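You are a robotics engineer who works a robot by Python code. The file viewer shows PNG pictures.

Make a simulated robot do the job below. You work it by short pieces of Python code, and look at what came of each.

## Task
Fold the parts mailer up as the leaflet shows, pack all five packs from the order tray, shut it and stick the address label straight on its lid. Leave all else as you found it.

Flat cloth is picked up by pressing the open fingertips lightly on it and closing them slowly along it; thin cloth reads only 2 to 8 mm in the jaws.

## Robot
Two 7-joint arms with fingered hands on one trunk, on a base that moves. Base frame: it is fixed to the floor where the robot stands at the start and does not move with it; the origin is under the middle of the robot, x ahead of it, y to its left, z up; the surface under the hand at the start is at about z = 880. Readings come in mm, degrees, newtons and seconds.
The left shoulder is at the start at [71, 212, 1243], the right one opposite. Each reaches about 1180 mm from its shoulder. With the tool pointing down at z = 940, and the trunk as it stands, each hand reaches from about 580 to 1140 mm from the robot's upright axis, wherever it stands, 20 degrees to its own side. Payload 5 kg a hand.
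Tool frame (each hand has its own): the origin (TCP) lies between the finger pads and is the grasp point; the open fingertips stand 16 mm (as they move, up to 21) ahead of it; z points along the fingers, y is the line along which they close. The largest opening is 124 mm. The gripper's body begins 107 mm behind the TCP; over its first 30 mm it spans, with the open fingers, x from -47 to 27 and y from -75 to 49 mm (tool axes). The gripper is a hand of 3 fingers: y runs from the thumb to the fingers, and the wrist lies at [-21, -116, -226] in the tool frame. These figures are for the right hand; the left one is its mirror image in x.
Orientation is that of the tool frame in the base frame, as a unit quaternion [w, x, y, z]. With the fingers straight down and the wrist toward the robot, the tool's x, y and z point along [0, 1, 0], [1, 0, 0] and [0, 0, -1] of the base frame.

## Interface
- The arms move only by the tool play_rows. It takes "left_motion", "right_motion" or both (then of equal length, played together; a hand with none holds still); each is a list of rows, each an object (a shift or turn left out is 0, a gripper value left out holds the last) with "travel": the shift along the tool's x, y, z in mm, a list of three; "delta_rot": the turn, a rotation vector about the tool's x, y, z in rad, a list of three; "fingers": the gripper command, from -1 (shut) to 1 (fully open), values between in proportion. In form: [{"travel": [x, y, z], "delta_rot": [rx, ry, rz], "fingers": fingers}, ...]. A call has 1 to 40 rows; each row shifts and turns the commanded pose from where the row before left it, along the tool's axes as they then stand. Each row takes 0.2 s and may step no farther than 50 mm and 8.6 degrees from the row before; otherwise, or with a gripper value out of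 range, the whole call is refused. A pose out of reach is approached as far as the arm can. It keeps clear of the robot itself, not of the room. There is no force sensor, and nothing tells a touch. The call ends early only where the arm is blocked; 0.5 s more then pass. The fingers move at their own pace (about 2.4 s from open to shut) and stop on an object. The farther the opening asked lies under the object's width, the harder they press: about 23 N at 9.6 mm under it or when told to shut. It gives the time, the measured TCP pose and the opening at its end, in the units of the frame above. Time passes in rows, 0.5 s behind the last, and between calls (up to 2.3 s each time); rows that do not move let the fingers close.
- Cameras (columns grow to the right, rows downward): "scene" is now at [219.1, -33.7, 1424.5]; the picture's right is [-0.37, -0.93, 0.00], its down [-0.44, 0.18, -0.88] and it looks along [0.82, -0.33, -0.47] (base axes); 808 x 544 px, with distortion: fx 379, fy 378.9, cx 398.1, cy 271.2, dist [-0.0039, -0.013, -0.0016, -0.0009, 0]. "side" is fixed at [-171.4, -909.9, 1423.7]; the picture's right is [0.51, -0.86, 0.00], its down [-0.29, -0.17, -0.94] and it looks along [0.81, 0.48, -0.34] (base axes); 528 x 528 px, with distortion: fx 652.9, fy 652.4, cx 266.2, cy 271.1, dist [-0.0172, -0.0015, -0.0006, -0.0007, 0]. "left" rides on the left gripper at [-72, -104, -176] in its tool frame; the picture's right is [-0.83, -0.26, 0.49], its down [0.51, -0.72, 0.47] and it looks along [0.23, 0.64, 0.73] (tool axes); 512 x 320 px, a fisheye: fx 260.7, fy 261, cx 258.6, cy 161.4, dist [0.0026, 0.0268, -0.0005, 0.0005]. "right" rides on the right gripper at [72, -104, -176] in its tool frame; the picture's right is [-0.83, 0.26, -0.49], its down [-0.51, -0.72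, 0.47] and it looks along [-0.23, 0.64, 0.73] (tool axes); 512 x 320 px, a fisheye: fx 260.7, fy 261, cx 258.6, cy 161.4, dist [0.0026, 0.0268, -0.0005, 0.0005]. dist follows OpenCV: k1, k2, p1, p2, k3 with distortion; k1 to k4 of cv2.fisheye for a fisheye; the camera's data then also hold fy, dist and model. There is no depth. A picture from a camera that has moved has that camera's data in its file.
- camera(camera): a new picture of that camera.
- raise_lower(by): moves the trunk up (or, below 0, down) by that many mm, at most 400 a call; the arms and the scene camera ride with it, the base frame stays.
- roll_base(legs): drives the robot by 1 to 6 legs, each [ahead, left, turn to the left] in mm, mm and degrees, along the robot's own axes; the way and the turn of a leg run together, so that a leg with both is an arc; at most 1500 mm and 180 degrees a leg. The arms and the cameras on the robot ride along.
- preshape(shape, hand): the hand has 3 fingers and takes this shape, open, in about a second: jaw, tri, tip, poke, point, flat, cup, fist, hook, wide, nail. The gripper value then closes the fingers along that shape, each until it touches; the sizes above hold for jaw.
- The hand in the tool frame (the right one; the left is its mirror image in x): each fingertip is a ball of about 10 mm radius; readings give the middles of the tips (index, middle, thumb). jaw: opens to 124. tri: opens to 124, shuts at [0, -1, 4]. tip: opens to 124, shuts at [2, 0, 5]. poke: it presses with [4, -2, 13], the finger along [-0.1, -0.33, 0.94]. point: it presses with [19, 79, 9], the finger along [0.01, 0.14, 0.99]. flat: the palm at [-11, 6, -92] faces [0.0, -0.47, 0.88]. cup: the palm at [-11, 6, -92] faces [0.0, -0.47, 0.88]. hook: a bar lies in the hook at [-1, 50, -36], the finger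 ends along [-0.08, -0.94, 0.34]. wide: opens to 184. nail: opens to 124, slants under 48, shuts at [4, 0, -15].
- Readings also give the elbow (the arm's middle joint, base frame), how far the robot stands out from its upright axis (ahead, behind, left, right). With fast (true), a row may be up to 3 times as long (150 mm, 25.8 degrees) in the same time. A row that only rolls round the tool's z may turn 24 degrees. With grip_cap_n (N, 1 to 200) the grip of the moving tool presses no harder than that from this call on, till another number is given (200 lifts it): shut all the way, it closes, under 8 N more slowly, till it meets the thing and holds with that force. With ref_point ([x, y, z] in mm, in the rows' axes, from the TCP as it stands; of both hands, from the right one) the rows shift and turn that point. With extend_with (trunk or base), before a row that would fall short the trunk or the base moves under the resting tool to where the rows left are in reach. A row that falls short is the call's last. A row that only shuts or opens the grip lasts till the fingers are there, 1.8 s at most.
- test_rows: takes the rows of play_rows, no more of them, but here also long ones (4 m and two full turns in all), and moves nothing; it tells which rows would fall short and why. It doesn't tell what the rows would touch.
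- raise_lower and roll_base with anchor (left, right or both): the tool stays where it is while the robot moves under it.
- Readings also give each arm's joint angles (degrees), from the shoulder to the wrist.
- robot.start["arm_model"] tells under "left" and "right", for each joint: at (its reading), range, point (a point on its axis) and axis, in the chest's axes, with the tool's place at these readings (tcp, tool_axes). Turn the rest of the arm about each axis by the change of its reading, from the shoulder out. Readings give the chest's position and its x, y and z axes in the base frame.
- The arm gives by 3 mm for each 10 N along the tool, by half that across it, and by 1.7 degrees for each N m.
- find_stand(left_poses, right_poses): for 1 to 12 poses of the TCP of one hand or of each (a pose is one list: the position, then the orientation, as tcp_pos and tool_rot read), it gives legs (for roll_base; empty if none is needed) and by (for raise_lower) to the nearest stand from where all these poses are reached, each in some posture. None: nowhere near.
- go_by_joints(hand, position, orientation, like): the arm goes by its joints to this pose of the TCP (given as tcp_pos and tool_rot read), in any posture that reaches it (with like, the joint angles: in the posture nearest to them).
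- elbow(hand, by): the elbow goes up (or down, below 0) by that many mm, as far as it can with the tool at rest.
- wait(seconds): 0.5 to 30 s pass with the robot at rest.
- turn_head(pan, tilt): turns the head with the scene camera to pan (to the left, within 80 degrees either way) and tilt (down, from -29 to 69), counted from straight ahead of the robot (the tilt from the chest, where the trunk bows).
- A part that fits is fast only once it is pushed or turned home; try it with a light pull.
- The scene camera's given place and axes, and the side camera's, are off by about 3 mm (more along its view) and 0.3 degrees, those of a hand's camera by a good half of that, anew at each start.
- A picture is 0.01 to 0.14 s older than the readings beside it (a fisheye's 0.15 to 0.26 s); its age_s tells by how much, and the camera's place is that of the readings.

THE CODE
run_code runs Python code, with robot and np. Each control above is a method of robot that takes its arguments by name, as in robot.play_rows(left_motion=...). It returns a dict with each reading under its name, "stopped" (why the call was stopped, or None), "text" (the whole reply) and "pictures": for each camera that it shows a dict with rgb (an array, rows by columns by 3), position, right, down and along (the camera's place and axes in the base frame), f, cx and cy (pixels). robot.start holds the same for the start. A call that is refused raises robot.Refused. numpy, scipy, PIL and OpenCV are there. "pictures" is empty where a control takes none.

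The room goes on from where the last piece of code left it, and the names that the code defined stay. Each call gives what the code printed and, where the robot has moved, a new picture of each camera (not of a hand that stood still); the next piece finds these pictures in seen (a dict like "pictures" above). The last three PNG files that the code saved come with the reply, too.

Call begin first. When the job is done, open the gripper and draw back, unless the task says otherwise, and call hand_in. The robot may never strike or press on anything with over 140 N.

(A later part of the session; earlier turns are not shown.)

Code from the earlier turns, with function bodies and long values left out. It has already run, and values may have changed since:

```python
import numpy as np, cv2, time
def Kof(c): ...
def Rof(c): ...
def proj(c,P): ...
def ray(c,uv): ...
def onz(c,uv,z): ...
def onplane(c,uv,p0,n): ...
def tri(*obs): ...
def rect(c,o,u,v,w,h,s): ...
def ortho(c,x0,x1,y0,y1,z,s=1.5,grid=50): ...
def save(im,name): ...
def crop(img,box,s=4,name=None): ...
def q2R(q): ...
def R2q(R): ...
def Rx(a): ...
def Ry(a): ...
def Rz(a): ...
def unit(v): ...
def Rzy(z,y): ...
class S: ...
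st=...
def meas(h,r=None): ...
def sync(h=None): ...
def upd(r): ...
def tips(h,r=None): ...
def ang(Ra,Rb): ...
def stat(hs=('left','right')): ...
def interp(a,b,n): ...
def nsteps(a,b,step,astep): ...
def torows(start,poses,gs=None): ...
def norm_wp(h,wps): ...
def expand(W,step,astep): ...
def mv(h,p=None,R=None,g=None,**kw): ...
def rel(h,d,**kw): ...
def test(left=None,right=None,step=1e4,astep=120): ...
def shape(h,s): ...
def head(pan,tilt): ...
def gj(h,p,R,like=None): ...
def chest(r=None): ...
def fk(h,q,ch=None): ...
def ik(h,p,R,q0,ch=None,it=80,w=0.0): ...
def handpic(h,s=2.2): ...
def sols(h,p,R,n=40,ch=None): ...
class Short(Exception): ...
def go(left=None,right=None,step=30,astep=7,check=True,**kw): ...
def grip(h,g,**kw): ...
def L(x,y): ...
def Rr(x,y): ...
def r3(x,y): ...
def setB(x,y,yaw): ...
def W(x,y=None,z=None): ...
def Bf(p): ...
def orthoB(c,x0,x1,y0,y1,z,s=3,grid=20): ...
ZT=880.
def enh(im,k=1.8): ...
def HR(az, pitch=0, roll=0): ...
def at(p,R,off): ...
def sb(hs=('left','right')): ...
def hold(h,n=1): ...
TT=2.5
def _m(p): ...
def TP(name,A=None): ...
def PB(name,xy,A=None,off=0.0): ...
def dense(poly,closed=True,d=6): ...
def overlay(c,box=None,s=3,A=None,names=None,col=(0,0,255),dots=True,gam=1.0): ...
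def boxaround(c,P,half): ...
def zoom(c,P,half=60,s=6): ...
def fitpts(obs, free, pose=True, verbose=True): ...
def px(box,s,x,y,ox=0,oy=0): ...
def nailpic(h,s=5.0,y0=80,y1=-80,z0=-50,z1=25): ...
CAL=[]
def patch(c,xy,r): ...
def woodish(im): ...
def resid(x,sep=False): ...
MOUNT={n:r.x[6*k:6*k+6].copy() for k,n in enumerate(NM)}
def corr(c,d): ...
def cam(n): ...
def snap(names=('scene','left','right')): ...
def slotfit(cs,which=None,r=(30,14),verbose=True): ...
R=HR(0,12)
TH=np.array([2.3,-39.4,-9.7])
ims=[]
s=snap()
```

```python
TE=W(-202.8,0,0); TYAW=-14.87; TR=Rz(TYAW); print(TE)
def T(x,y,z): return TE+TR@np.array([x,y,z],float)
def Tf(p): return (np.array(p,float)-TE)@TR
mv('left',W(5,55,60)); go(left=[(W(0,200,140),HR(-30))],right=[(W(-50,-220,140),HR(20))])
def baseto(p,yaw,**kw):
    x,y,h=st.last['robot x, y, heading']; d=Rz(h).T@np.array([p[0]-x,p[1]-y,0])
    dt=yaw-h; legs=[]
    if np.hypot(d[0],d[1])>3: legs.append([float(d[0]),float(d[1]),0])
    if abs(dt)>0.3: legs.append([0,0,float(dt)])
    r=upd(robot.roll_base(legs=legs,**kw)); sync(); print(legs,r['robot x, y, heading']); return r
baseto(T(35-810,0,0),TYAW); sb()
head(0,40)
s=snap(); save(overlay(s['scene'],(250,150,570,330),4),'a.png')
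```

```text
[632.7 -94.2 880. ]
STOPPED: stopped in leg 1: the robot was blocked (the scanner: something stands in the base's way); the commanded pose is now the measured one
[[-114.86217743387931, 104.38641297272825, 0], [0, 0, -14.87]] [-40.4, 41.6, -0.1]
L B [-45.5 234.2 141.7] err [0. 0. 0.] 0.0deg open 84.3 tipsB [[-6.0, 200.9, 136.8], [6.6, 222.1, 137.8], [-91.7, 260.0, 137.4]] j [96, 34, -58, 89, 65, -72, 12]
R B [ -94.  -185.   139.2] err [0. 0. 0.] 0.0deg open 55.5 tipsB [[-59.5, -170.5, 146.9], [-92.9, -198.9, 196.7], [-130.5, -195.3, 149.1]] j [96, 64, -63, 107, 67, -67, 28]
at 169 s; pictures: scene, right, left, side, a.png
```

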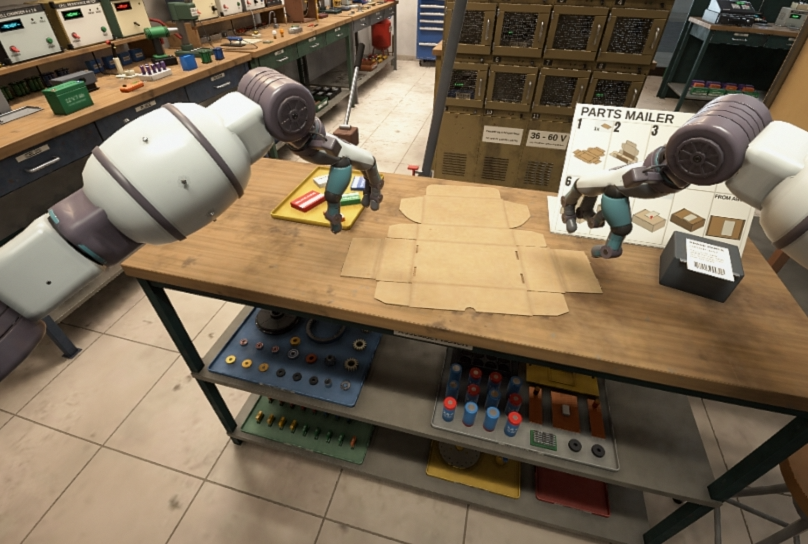

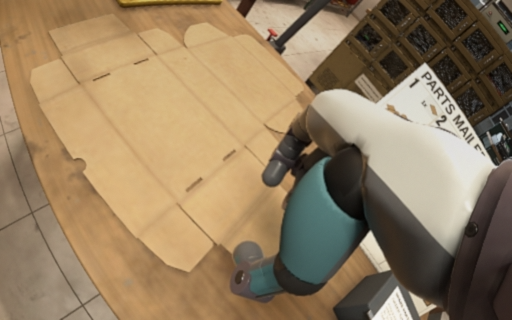

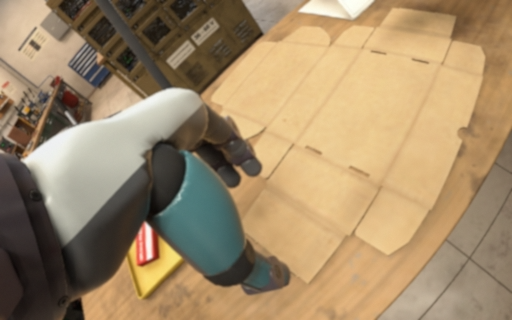

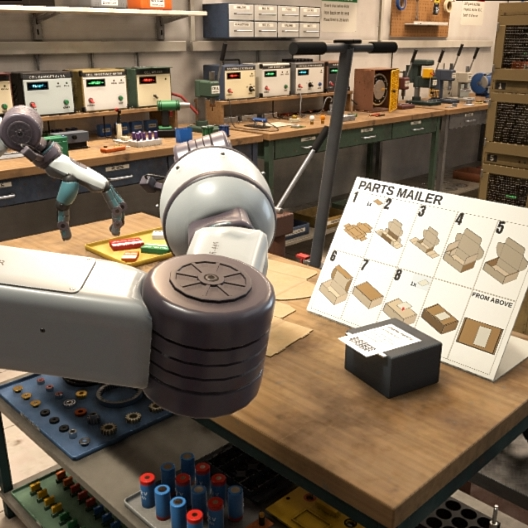

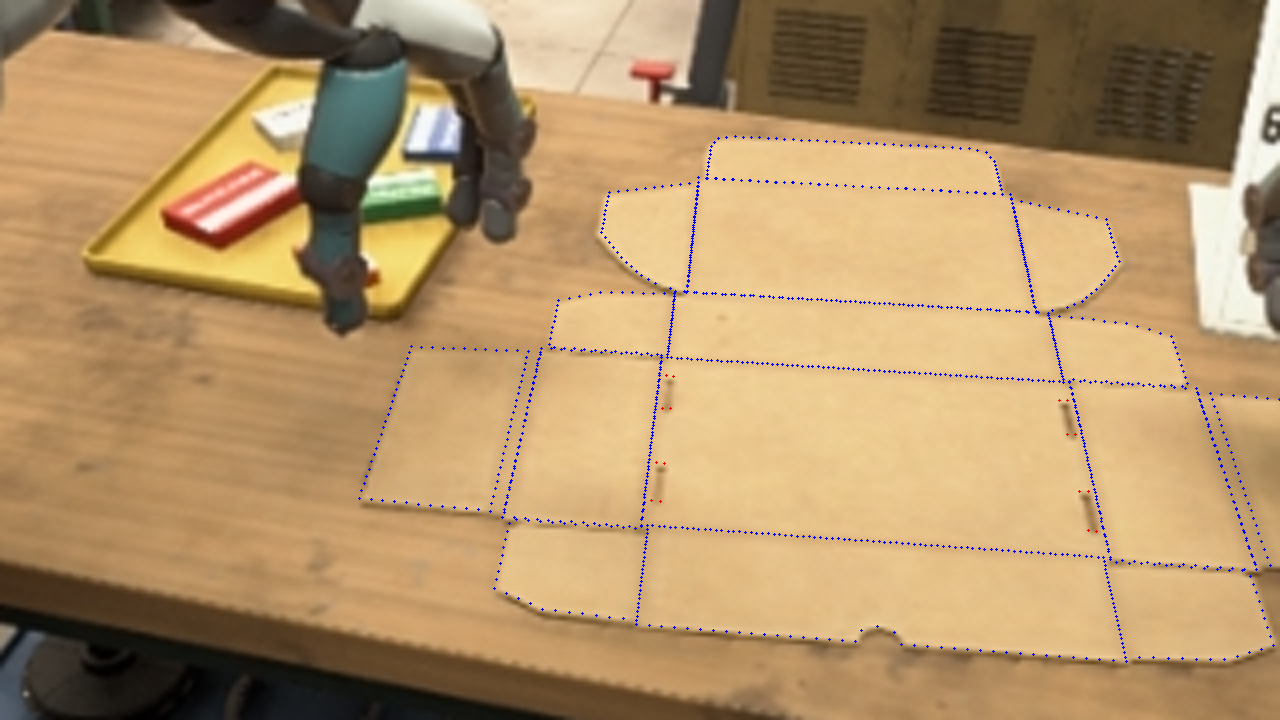

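```python
r=upd(robot.roll_base(legs=[[0,0,-13]])); sync(); print(r['text'][-420:]); sb()
```

```text
-57.5], [2.6, -37.9, -9.8]]
right_joint angles: [95.9, 64.2, -63.2, 106.7, 67.0, -66.6, 28.1]
right_elbow: [112.9, -640.1, 1173.0]
trunk travel left (down, up): [-437.0, 127.0]
robot x, y, heading: [-41.9, 35.2, -12.9]
stands out: [945.0, 260.0, 555.0, 717.0]
chest position: [10.5, 27.7, 1251.9]
chest axes: [[0.8702, -0.1943, -0.4527], [0.2174, 0.9761, -0.0011], [0.4421, -0.0974, 0.8917]]
head pan, tilt: [-0.1, 39.9]
L B [-27.   47.7 141. ] err [0. 0. 0.] 0.0deg open 84.3 tipsB [[4.4, 6.6, 136.1], [21.3, 24.5, 137.1], [-66.4, 82.9, 136.7]] j [96, 34, -58, 89, 65, -72, 12]
R B [-167.8 -351.5  140. ] err [0. 0. 0.] 0.0deg open 55.5 tipsB [[-131.0, -344.8, 147.8], [-169.8, -365.4, 197.4], [-205.7, -353.7, 149.9]] j [96, 64, -63, 107, 67, -67, 28]
at 170 s; pictures: scene, right, left, side
```

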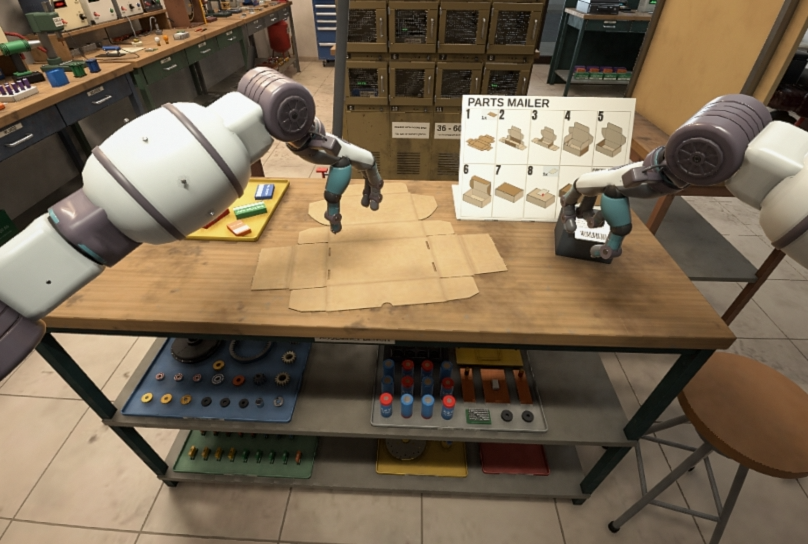

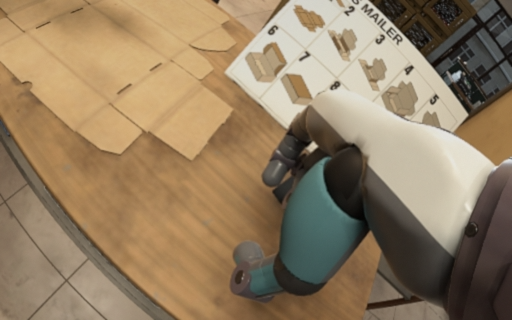

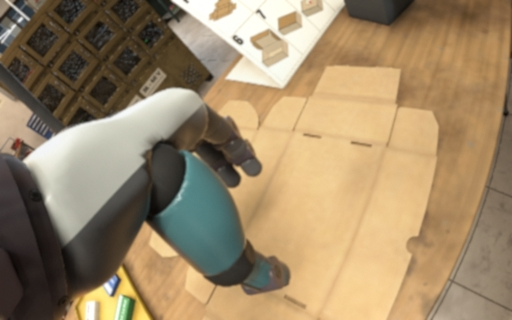

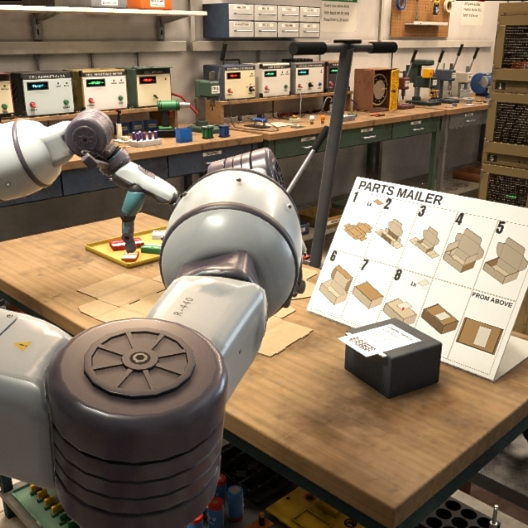

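```python
s=snap(); slotfit([s['left'],s['right']])
shape('right','jaw')
go(left=[(W(10,140,60),HR(-40),-0.3)],right=[(W(10,-140,60),HR(40),-0.3)])
go(left=[(None,None,-0.3)],right=[(None,None,-0.3)],check=False)
go(left=[(W(10,140,25),)],right=[(W(10,-140,25),)]); go(left=[(W(10,140,15.5),)],right=[(W(10,-140,15.5),)],step=4); sb()
def carry(hs,newp,newyaw,step=8):
    dR=Rz(newyaw-st.Byaw); newp=np.array([newp[0],newp[1],ZT])
    wp={h:[(newp+dR@(st.cmd[h][0]-st.Bp),dR@st.cmd[h][1])] for h in hs}
    go(**wp,step=step,astep=1.5); setB(newp[0],newp[1],newyaw)
print(Tf(st.Bp))
carry(['left','right'],T(160,0,0),-10); sb()
s=snap(); slotfit([s['left'],s['right']]); save(overlay(s['scene'],(230,170,550,350),4),'a.png')
```

```text
slots 7 shift [-0.3  0.7] 0.18 -> B [ 834.2 -114.4] -5.75 max res [1.6 1.7]
L B [  8.7 140.7  18.7] err [-1.3  0.7  3.2] 0.1deg open 43.7 tipsB [[27.1, 114.1, 13.8], [42.0, 133.5, 13.7], [-15.3, 161.5, 15.3]] j [88, 39, -58, 83, 65, -62, 3]
R B [   9.5 -140.1   19.4] err [-0.5 -0.1  3.9] 0.0deg open 43.4 tipsB [[29.2, -112.7, 14.6], [42.7, -131.6, 13.9], [-14.7, -161.1, 15.3]] j [96, 31, -68, 71, 77, -58, -12]
[200.   32.2   0. ]
L B [  9.7 139.7  19.1] err [-0.3 -0.3  3.6] 0.4deg open 41.6 tipsB [[29.1, 113.3, 12.4], [43.0, 132.6, 14.3], [-15.8, 160.1, 15.1]] j [86, 40, -58, 88, 64, -62, 3]
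R B [   9.5 -138.7   19. ] err [-0.5  1.3  3.5] 0.6deg open 45.4 tipsB [[29.3, -111.3, 14.5], [42.8, -130.2, 13.8], [-16.3, -160.5, 15.7]] j [94, 39, -68, 84, 72, -57, -2]
too few slots []
at 179 s; pictures: scene, right, left, side, a.png
```

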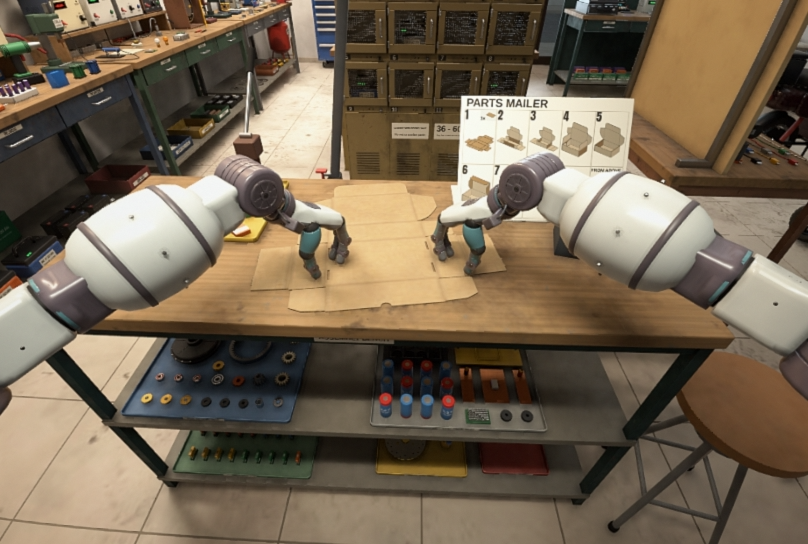

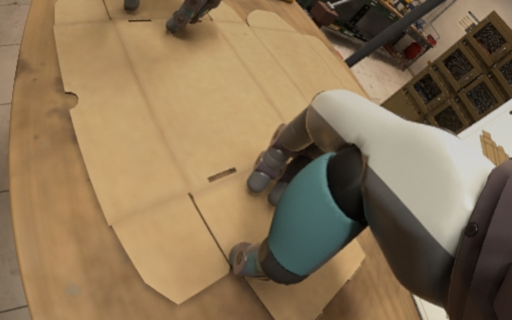

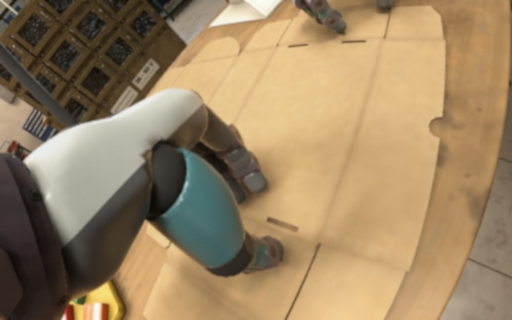

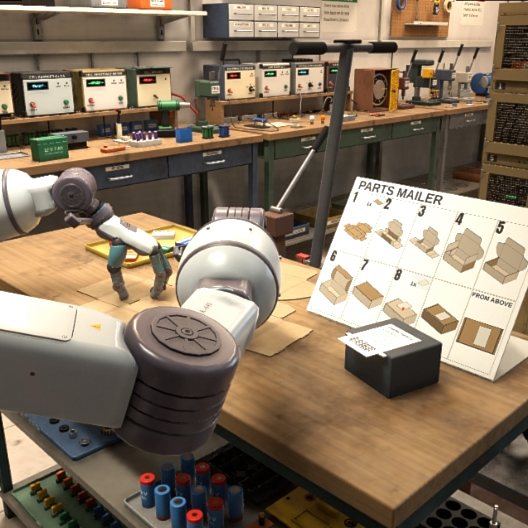

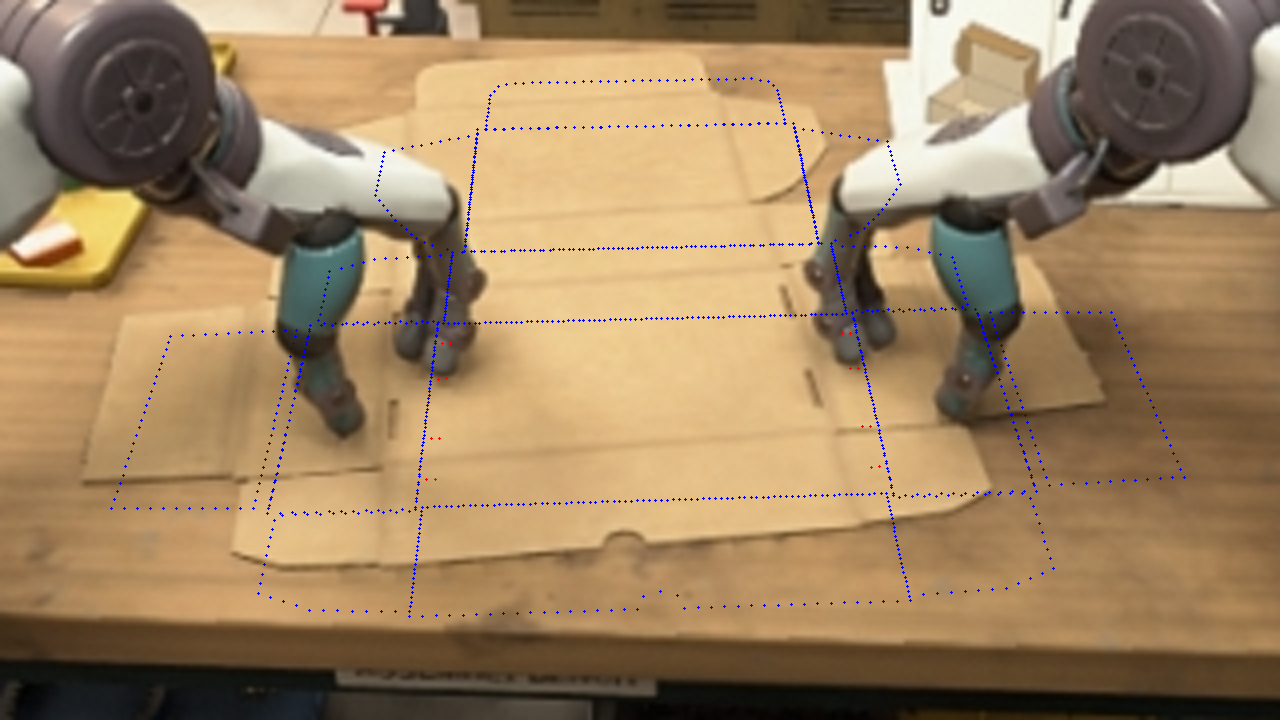

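```python
setB(834.2,-114.4,-5.75)
go(left=[(st.cmd['left'][0]+[0,0,30],)],right=[(st.cmd['right'][0]+[0,0,30],)])
go(left=[(W(5,140,50),HR(-45),1)],right=[(W(5,-140,50),HR(45),1)]); go(left=[(None,None,1)],right=[(None,None,1)],check=False)
s=snap(); slotfit([s['left'],s['right']])
go(left=[(W(5,140,25),)],right=[(W(5,-140,25),)]); go(left=[(W(5,140,14.5),)],right=[(W(5,-140,14.5),)],step=4); sb()
print(Tf(st.Bp))
carry(['left','right'],T(180,30,0),-7,step=5); sb()
s=snap(); slotfit([s['left'],s['right']]); save(overlay(s['scene'],(230,170,550,350),4),'a.png')
```

```text
slots 8 shift [-2.2 -3. ] -0.1 -> B [ 831.7 -117.2] -5.85 max res [0.8 1. ]
L B [  3.  140.1  18. ] err [-2.   0.1  3.5] 0.6deg open 118.4 tipsB [[46.8, 85.1, 14.4], [64.2, 101.0, 13.4], [-48.4, 192.4, 15.0]] j [87, 40, -58, 83, 68, -61, -3]
R B [   6.4 -140.3   16.9] err [ 1.4 -0.3  2.4] 0.9deg open 118.3 tipsB [[51.2, -83.5, 14.1], [69.5, -100.2, 13.1], [-44.5, -190.8, 14.0]] j [95, 31, -67, 71, 80, -58, -19]
[198.3  28.8   0. ]
L B [  4.  139.6  17.5] err [-1.  -0.4  3. ] 0.7deg open 118.7 tipsB [[48.0, 84.9, 14.0], [65.8, 98.9, 13.9], [-47.8, 191.6, 14.4]] j [86, 41, -58, 86, 68, -62, -3]
R B [   5.5 -138.2   17.8] err [0.5 1.8 3.3] 0.9deg open 118.3 tipsB [[50.4, -81.5, 14.8], [66.9, -98.1, 14.5], [-45.5, -188.6, 15.0]] j [94, 34, -67, 77, 78, -58, -14]
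slots 2 shift [10.2 -2.8] 0.0 -> B [ 824.1 -115.4] -7.0 max res [0.  0.5]
at 185 s; pictures: scene, right, left, side, a.png
```

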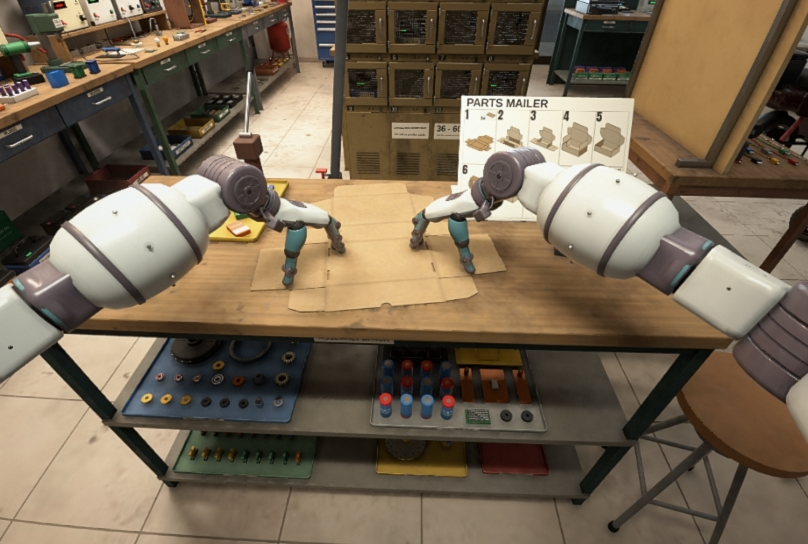

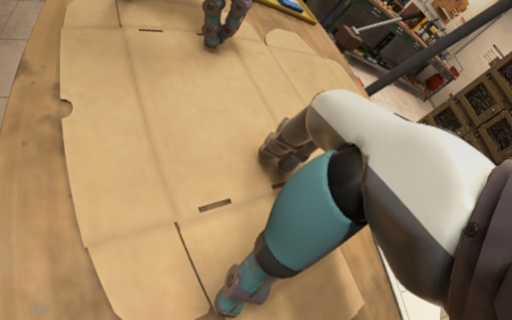

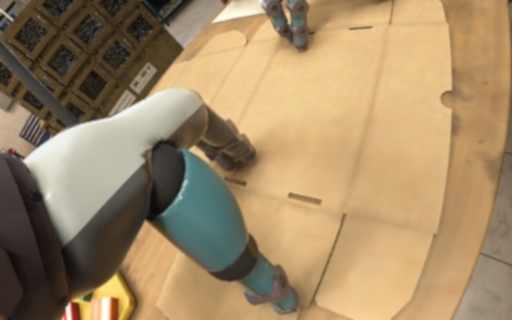

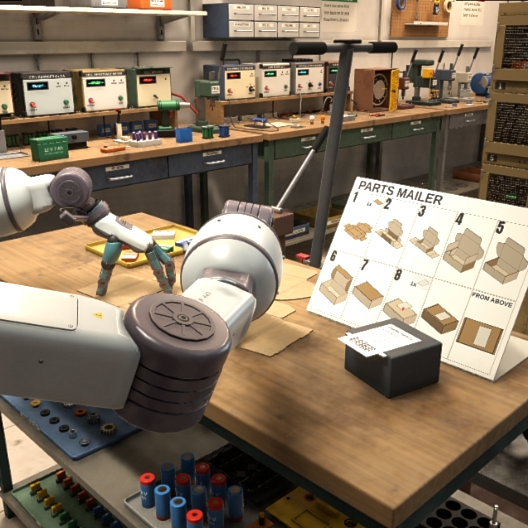

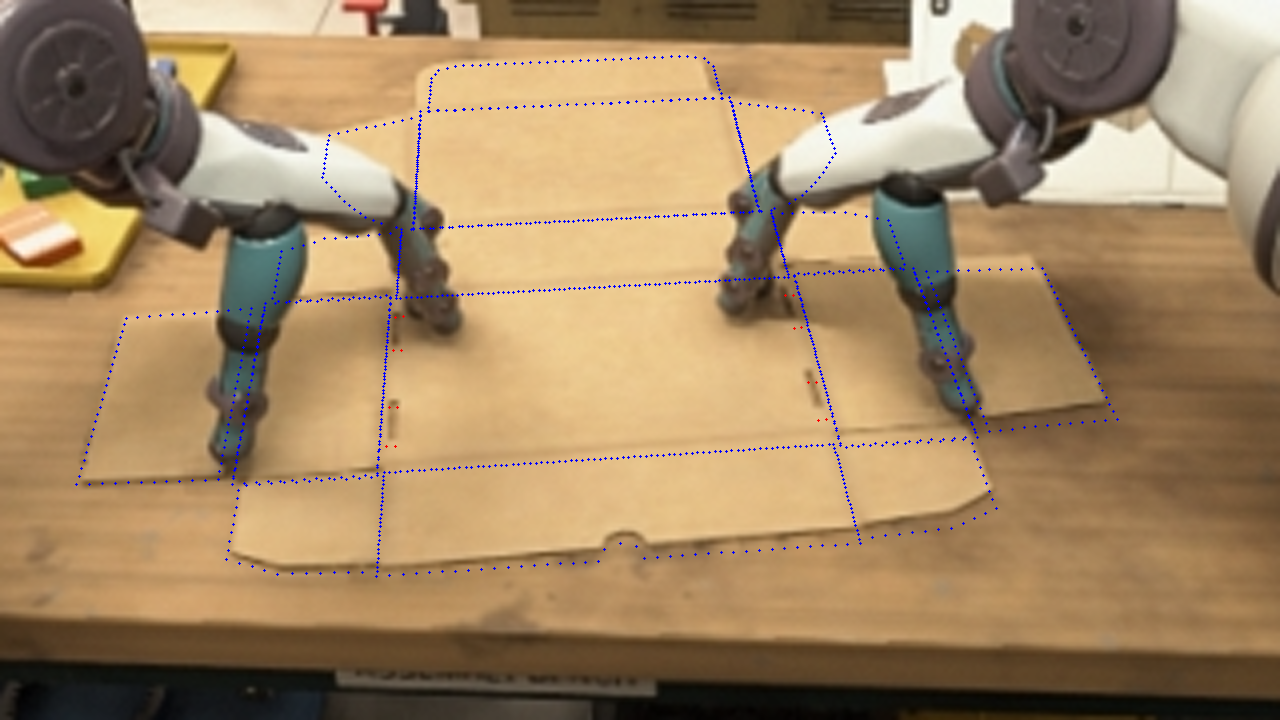

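```python
setB(831.7,-117.2,-5.85)
go(left=[(st.cmd['left'][0]+[0,0,35],)],right=[(st.cmd['right'][0]+[0,0,35],)])
Rh=HR(0,-8); FL=np.array([3.5,71.5,4.4]); FR=np.array([-3.5,71.5,4.4])
go(left=[(at(W(92,230,45),Rh,FL),Rh)],right=[(at(W(92,-230,45),Rh,FR),Rh)])
s=snap(); slotfit([s['left'],s['right']]); Rh=HR(0,-8)
go(left=[(at(W(92,230,18),Rh,FL),Rh)],right=[(at(W(92,-230,18),Rh,FR),Rh)],step=10)
go(left=[(at(W(92,230,10),Rh,FL),Rh)],right=[(at(W(92,-230,10),Rh,FR),Rh)],step=3); sb()
go(left=[(at(W(82,230,10),Rh,FL),Rh)],right=[(at(W(82,-230,10),Rh,FR),Rh)],step=3); sb()
print(Tf(st.Bp))
carry(['left','right'],T(175,29,0),-8,step=5); sb()
s=snap(); slotfit([s['left'],s['right']]); save(overlay(s['scene'],(230,170,550,350),4),'a.png')
```

```text
slots 4 shift [-0.3  1.4] 0.09 -> B [ 831.5 -115.8] -5.76 max res [0.7 0.4]
L B [ 20.5 226.9  28.2] err [-1.3  0.4  3.9] 0.4deg open 123.2 tipsB [[89.2, 218.8, 14.9], [90.7, 242.0, 13.4], [-52.6, 227.6, 35.5]] j [90, 41, -59, 84, 49, -78, 43]
R B [  23.6 -226.8   25.3] err [ 1.8 -0.3  1. ] 0.4deg open 117.6 tipsB [[94.1, -218.2, 11.9], [93.2, -242.9, 12.8], [-47.8, -226.6, 33.0]] j [99, 33, -71, 71, 58, -68, 31]
L B [ 11.1 225.6  27. ] err [-0.7 -0.9  2.7] 0.4deg open 123.2 tipsB [[79.7, 217.5, 13.7], [81.2, 240.7, 12.2], [-62.0, 226.3, 34.3]] j [89, 42, -59, 86, 48, -78, 44]
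R B [  13.5 -226.8   25.6] err [ 1.7 -0.3  1.3] 0.6deg open 118.2 tipsB [[84.1, -218.3, 12.5], [84.0, -241.7, 10.9], [-57.9, -226.6, 33.0]] j [99, 34, -71, 74, 58, -68, 32]
[197.7  30.2   0. ]
L B [ 11.6 226.8  25.8] err [-0.2  0.3  1.5] 0.5deg open 122.5 tipsB [[80.2, 219.0, 12.4], [81.3, 243.6, 12.7], [-61.5, 227.2, 33.2]] j [88, 44, -58, 89, 49, -78, 42]
R B [  12.3 -226.3   25.8] err [0.4 0.2 1.5] 0.4deg open 117.8 tipsB [[82.8, -217.9, 12.4], [82.1, -243.1, 11.4], [-59.2, -226.0, 33.5]] j [98, 37, -72, 81, 56, -70, 39]
slots 4 shift [8.4 0.1] -0.42 -> B [ 817.6 -112.2] -8.42 max res [0.7 0.7]
at 194 s; pictures: scene, right, left, side, a.png
```

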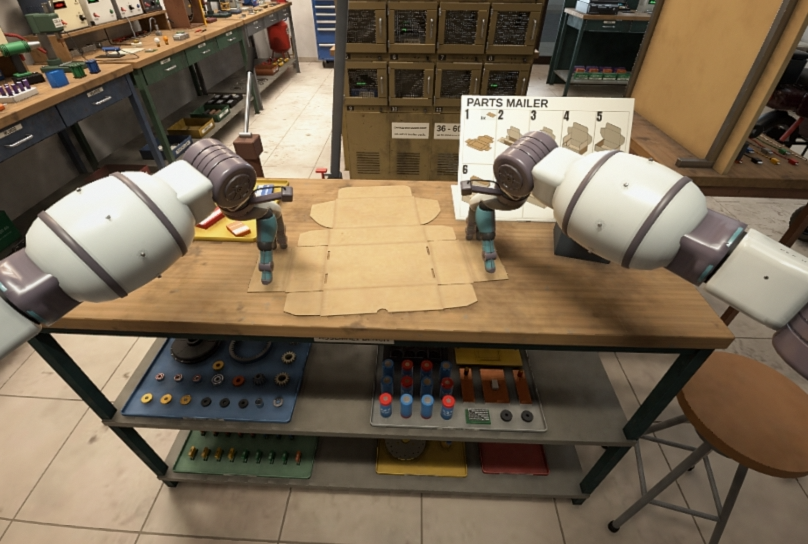

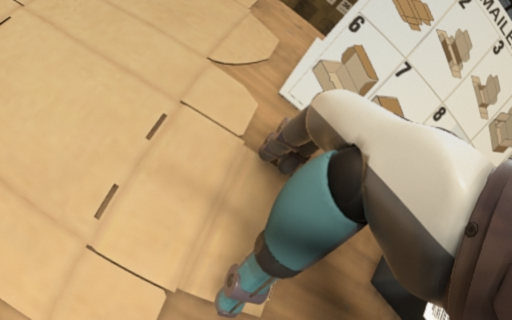

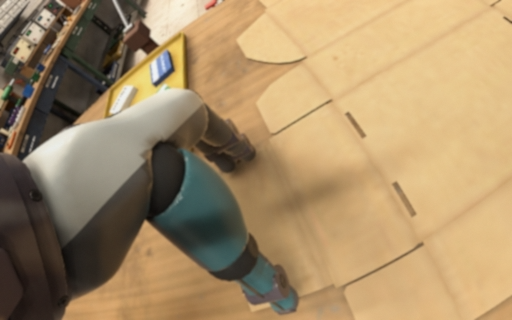

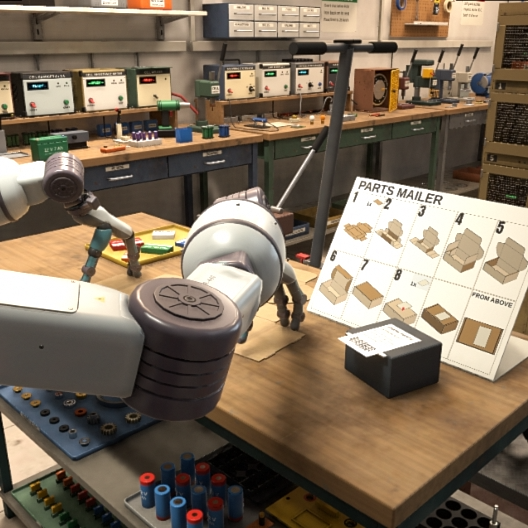

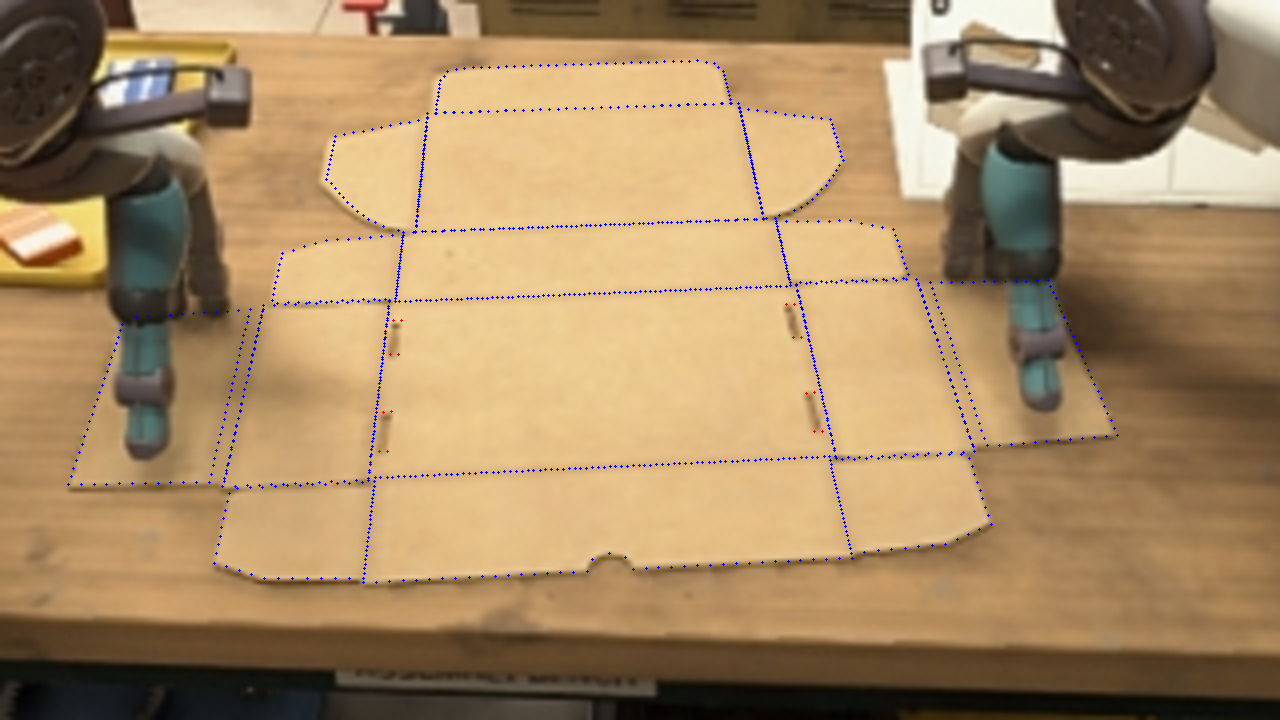

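```python
sb()
carry(['left','right'],T(155,29,0),-11,step=5); sb()
s=snap(); slotfit([s['left'],s['right']]); print(Tf(st.Bp)); sb()
save(np.hstack([zoom(s['left'],W(72,230,0),50,6),zoom(s['right'],W(72,-230,0),50,6)]),'a.png')
```

```text
L B [  1.5 226.7  25.8] err [-0.2  0.3  1.5] 0.5deg open 122.5 tipsB [[70.2, 219.4, 12.4], [71.1, 244.0, 12.7], [-71.6, 226.6, 33.2]] j [88, 44, -58, 89, 49, -78, 42]
R B [   5.5 -226.4   25.8] err [0.4 0.2 1.5] 0.4deg open 117.8 tipsB [[76.0, -217.4, 12.4], [75.5, -242.6, 11.4], [-65.9, -226.5, 33.5]] j [98, 37, -72, 81, 56, -70, 39]
L B [  0.9 226.   26.8] err [-0.9 -0.5  2.5] 0.5deg open 123.1 tipsB [[69.6, 218.9, 13.4], [71.6, 242.7, 12.4], [-72.2, 225.6, 34.2]] j [88, 46, -59, 92, 51, -77, 42]
R B [   5.7 -225.3   26.4] err [0.6 1.2 2.1] 0.7deg open 118.3 tipsB [[76.2, -216.2, 13.3], [76.4, -241.2, 13.2], [-65.8, -225.6, 33.8]] j [96, 41, -72, 89, 54, -73, 46]
slots 4 shift [1.8 1.9] 0.76 -> B [ 792.1 -104.4] -10.24 max res [0.8 0.9]
[156.7  31.    0. ]
L B [  2.  224.   26.8] err [-0.9 -0.5  2.5] 0.5deg open 123.1 tipsB [[70.6, 216.1, 13.4], [73.0, 239.9, 12.4], [-71.1, 224.6, 34.2]] j [88, 46, -59, 92, 51, -77, 42]
R B [   0.8 -227.3   26.4] err [0.6 1.2 2.1] 0.7deg open 118.3 tipsB [[71.5, -219.1, 13.3], [71.3, -244.1, 13.2], [-70.6, -226.6, 33.8]] j [96, 41, -72, 89, 54, -73, 46]
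at 196 s; pictures: scene, right, left, side, a.png
```

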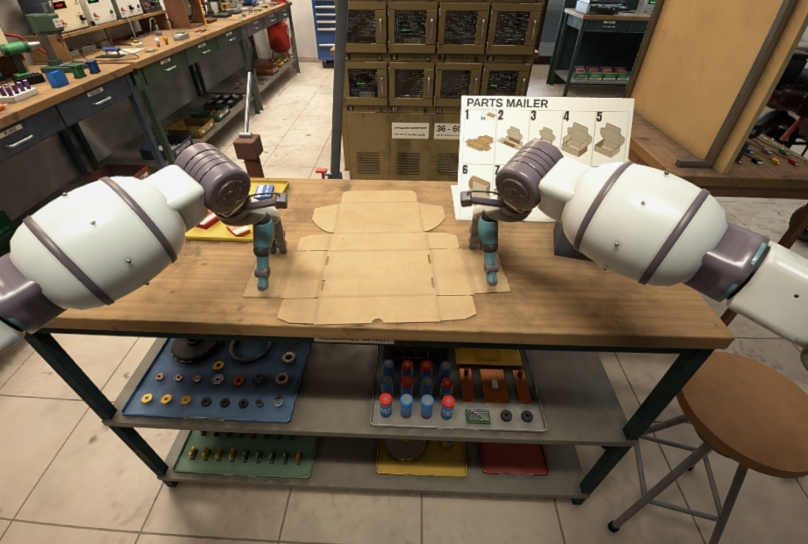

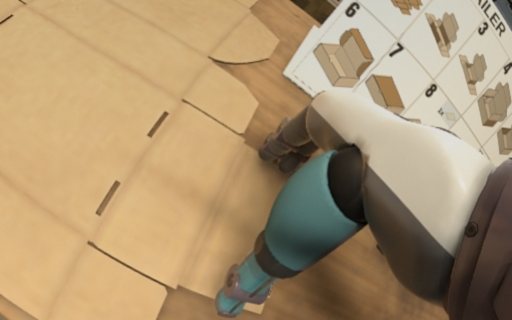

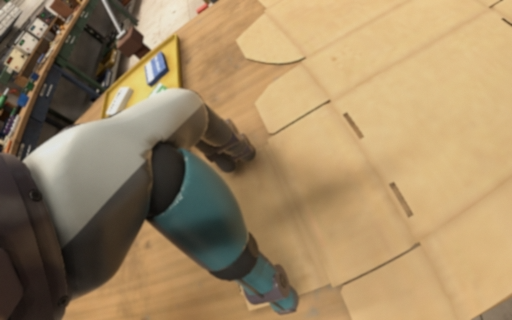

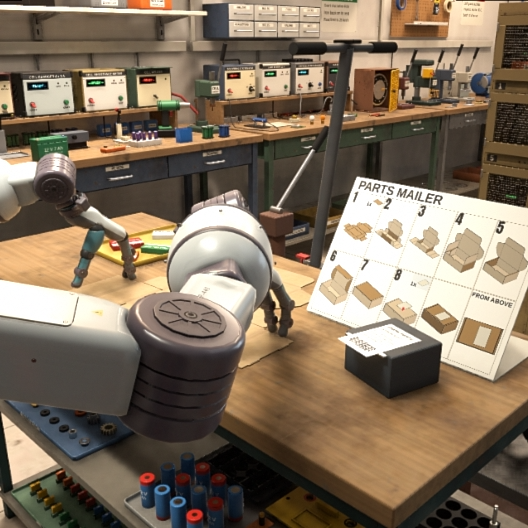

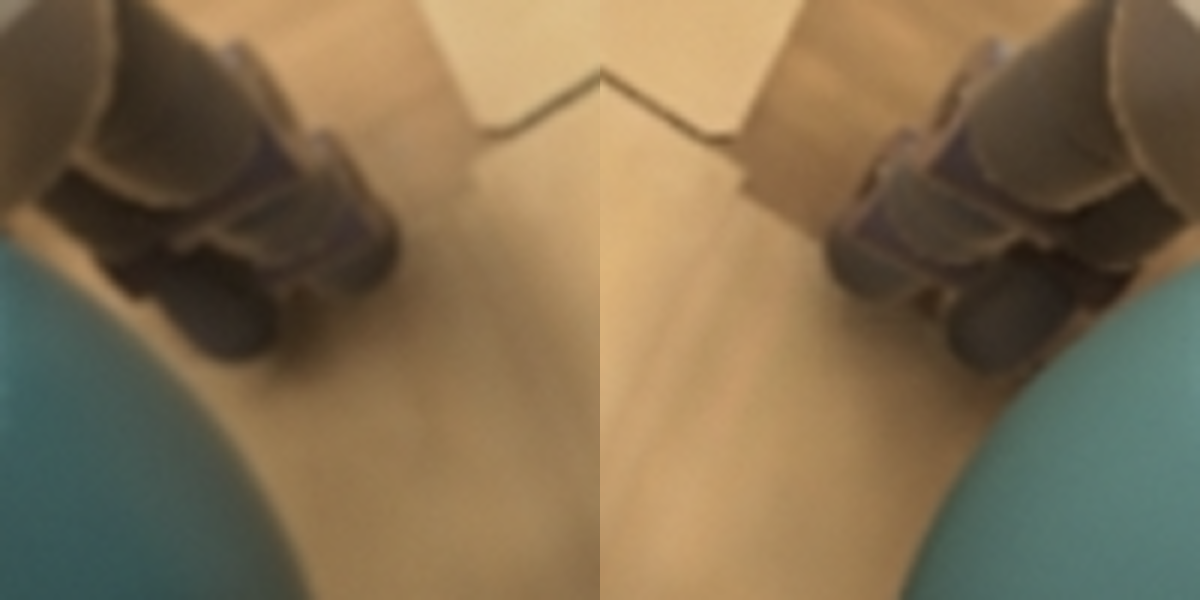

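```python
carry(['left','right'],T(104,28,0),-14.9,step=6); sb()
go(left=[(st.cmd['left'][0]+st.BR@[6,0,3],),(st.cmd['left'][0]+st.BR@[6,0,45],)],right=[(st.cmd['right'][0]+st.BR@[6,0,3],),(st.cmd['right'][0]+st.BR@[6,0,45],)],step=10)
s=snap(); slotfit([s['left'],s['right']]); print(Tf(st.Bp))
save(overlay(s['scene'],(220,190,540,370),4),'a.png')
```

```text
L B [  1.6 224.5  26.1] err [-1.2 -0.   1.8] 0.5deg open 123.1 tipsB [[70.3, 216.2, 12.9], [71.1, 240.1, 11.7], [-71.4, 225.4, 33.3]] j [86, 49, -58, 98, 53, -76, 40]
R B [   0.9 -226.3   25.2] err [0.7 2.2 0.9] 1.0deg open 118.3 tipsB [[71.6, -218.0, 12.4], [71.5, -243.0, 12.4], [-70.5, -225.9, 32.3]] j [95, 46, -73, 102, 50, -78, 57]
slots 4 shift [ 1.  -0.5] -0.3 -> B [741.2 -94.6] -15.2 max res [0.2 0.4]
[105.   27.5   0. ]
at 200 s; pictures: scene, right, left, side, a.png
```

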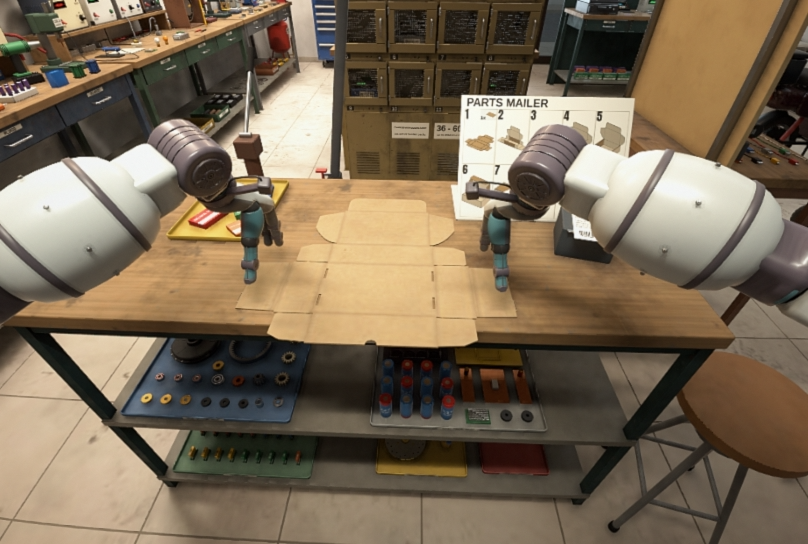

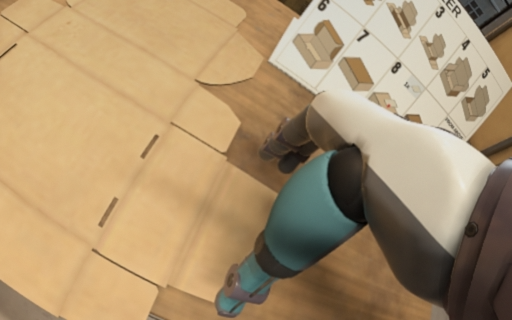

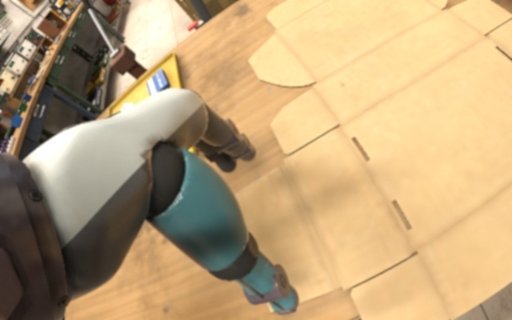

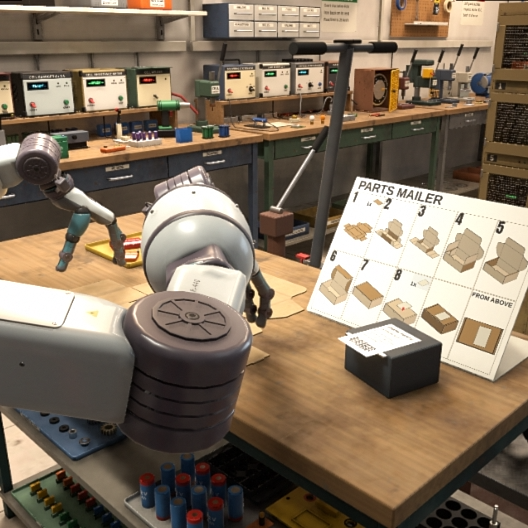

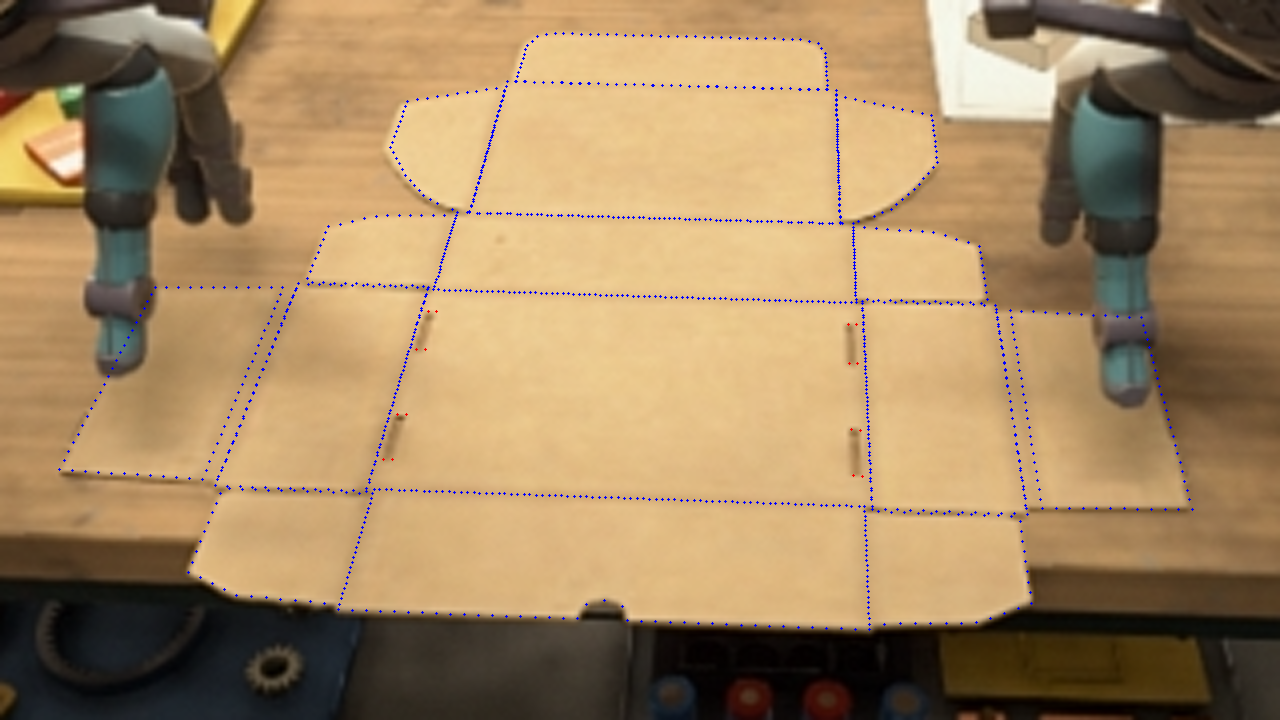

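```python
lib9 = r'''
BO=10.5+TT/2
def ballpath(panel,xy,hinge,angs,Rf,tip,off=-BO,A=None):
    out=[]
    for a in angs:
        R=Rf(a); out.append((at(W(PB(panel,xy,{**(A or {}),hinge:a},off)),R,tip),R))
    return out
def lin(a,xs,ys): return float(np.interp(a,xs,ys))
'''
open('lib9.py','w').write(lib9); exec(lib9)
shape('right','nail'); grip('right',-0.3)
TH=np.array([3,-32.5,-17]); Rf=lambda a: HR(lin(a,[0,130],[25,15]),lin(a,[0,30,100,130],[35,30,5,-5]))
R=Rf(0)
wp=[(at(W(-175,-75,60),R,TH),R),(at(W(-175,-75,-16),R,TH),R),(at(W(-136,-65,-16),R,TH),R)]
print(test(right=wp+ballpath('front',(-136,-65),'front',range(0,131,10),Rf,TH)))
go(left=[(W(0,60,60),HR(-75),0.35)],right=wp[:1]); grip('left',0.35)
mv('left',W(0,60,24)); mv('left',W(0,60,13),step=5)
go(right=wp[1:],step=10); sb()
s=snap(); save(np.hstack([zoom(s['left'],W(-140,-65,0),70,5),zoom(s['right'],W(-140,-65,0),70,5)]),'a.png')
```

```text
every row is in reach
right fingertips at the last pose, as now bent (base frame): [[741.0, -143.0, 926.0], [710.0, -160.0, 971.0], [679.0, -144.0, 933.0]]
L B [-1.1 58.5 19.8] err [-1.1 -1.5  6.8] 0.6deg open 82.7 tipsB [[2.7, 6.4, 15.4], [27.8, 13.0, 14.5], [-14.3, 108.5, 16.2]] j [87, 36, -58, 85, 88, -71, -40]
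R B [-102.1  -52.9  -11.1] err [-0.4 -0.5  0.2] 0.3deg open 42.9 tipsB [[-87.8, -43.4, 19.1], [-128.9, -79.2, 33.4], [-135.2, -65.5, -16.6]] j [74, 46, -77, 123, -12, -54, 76]
at 212 s; pictures: scene, right, left, side, a.png
```

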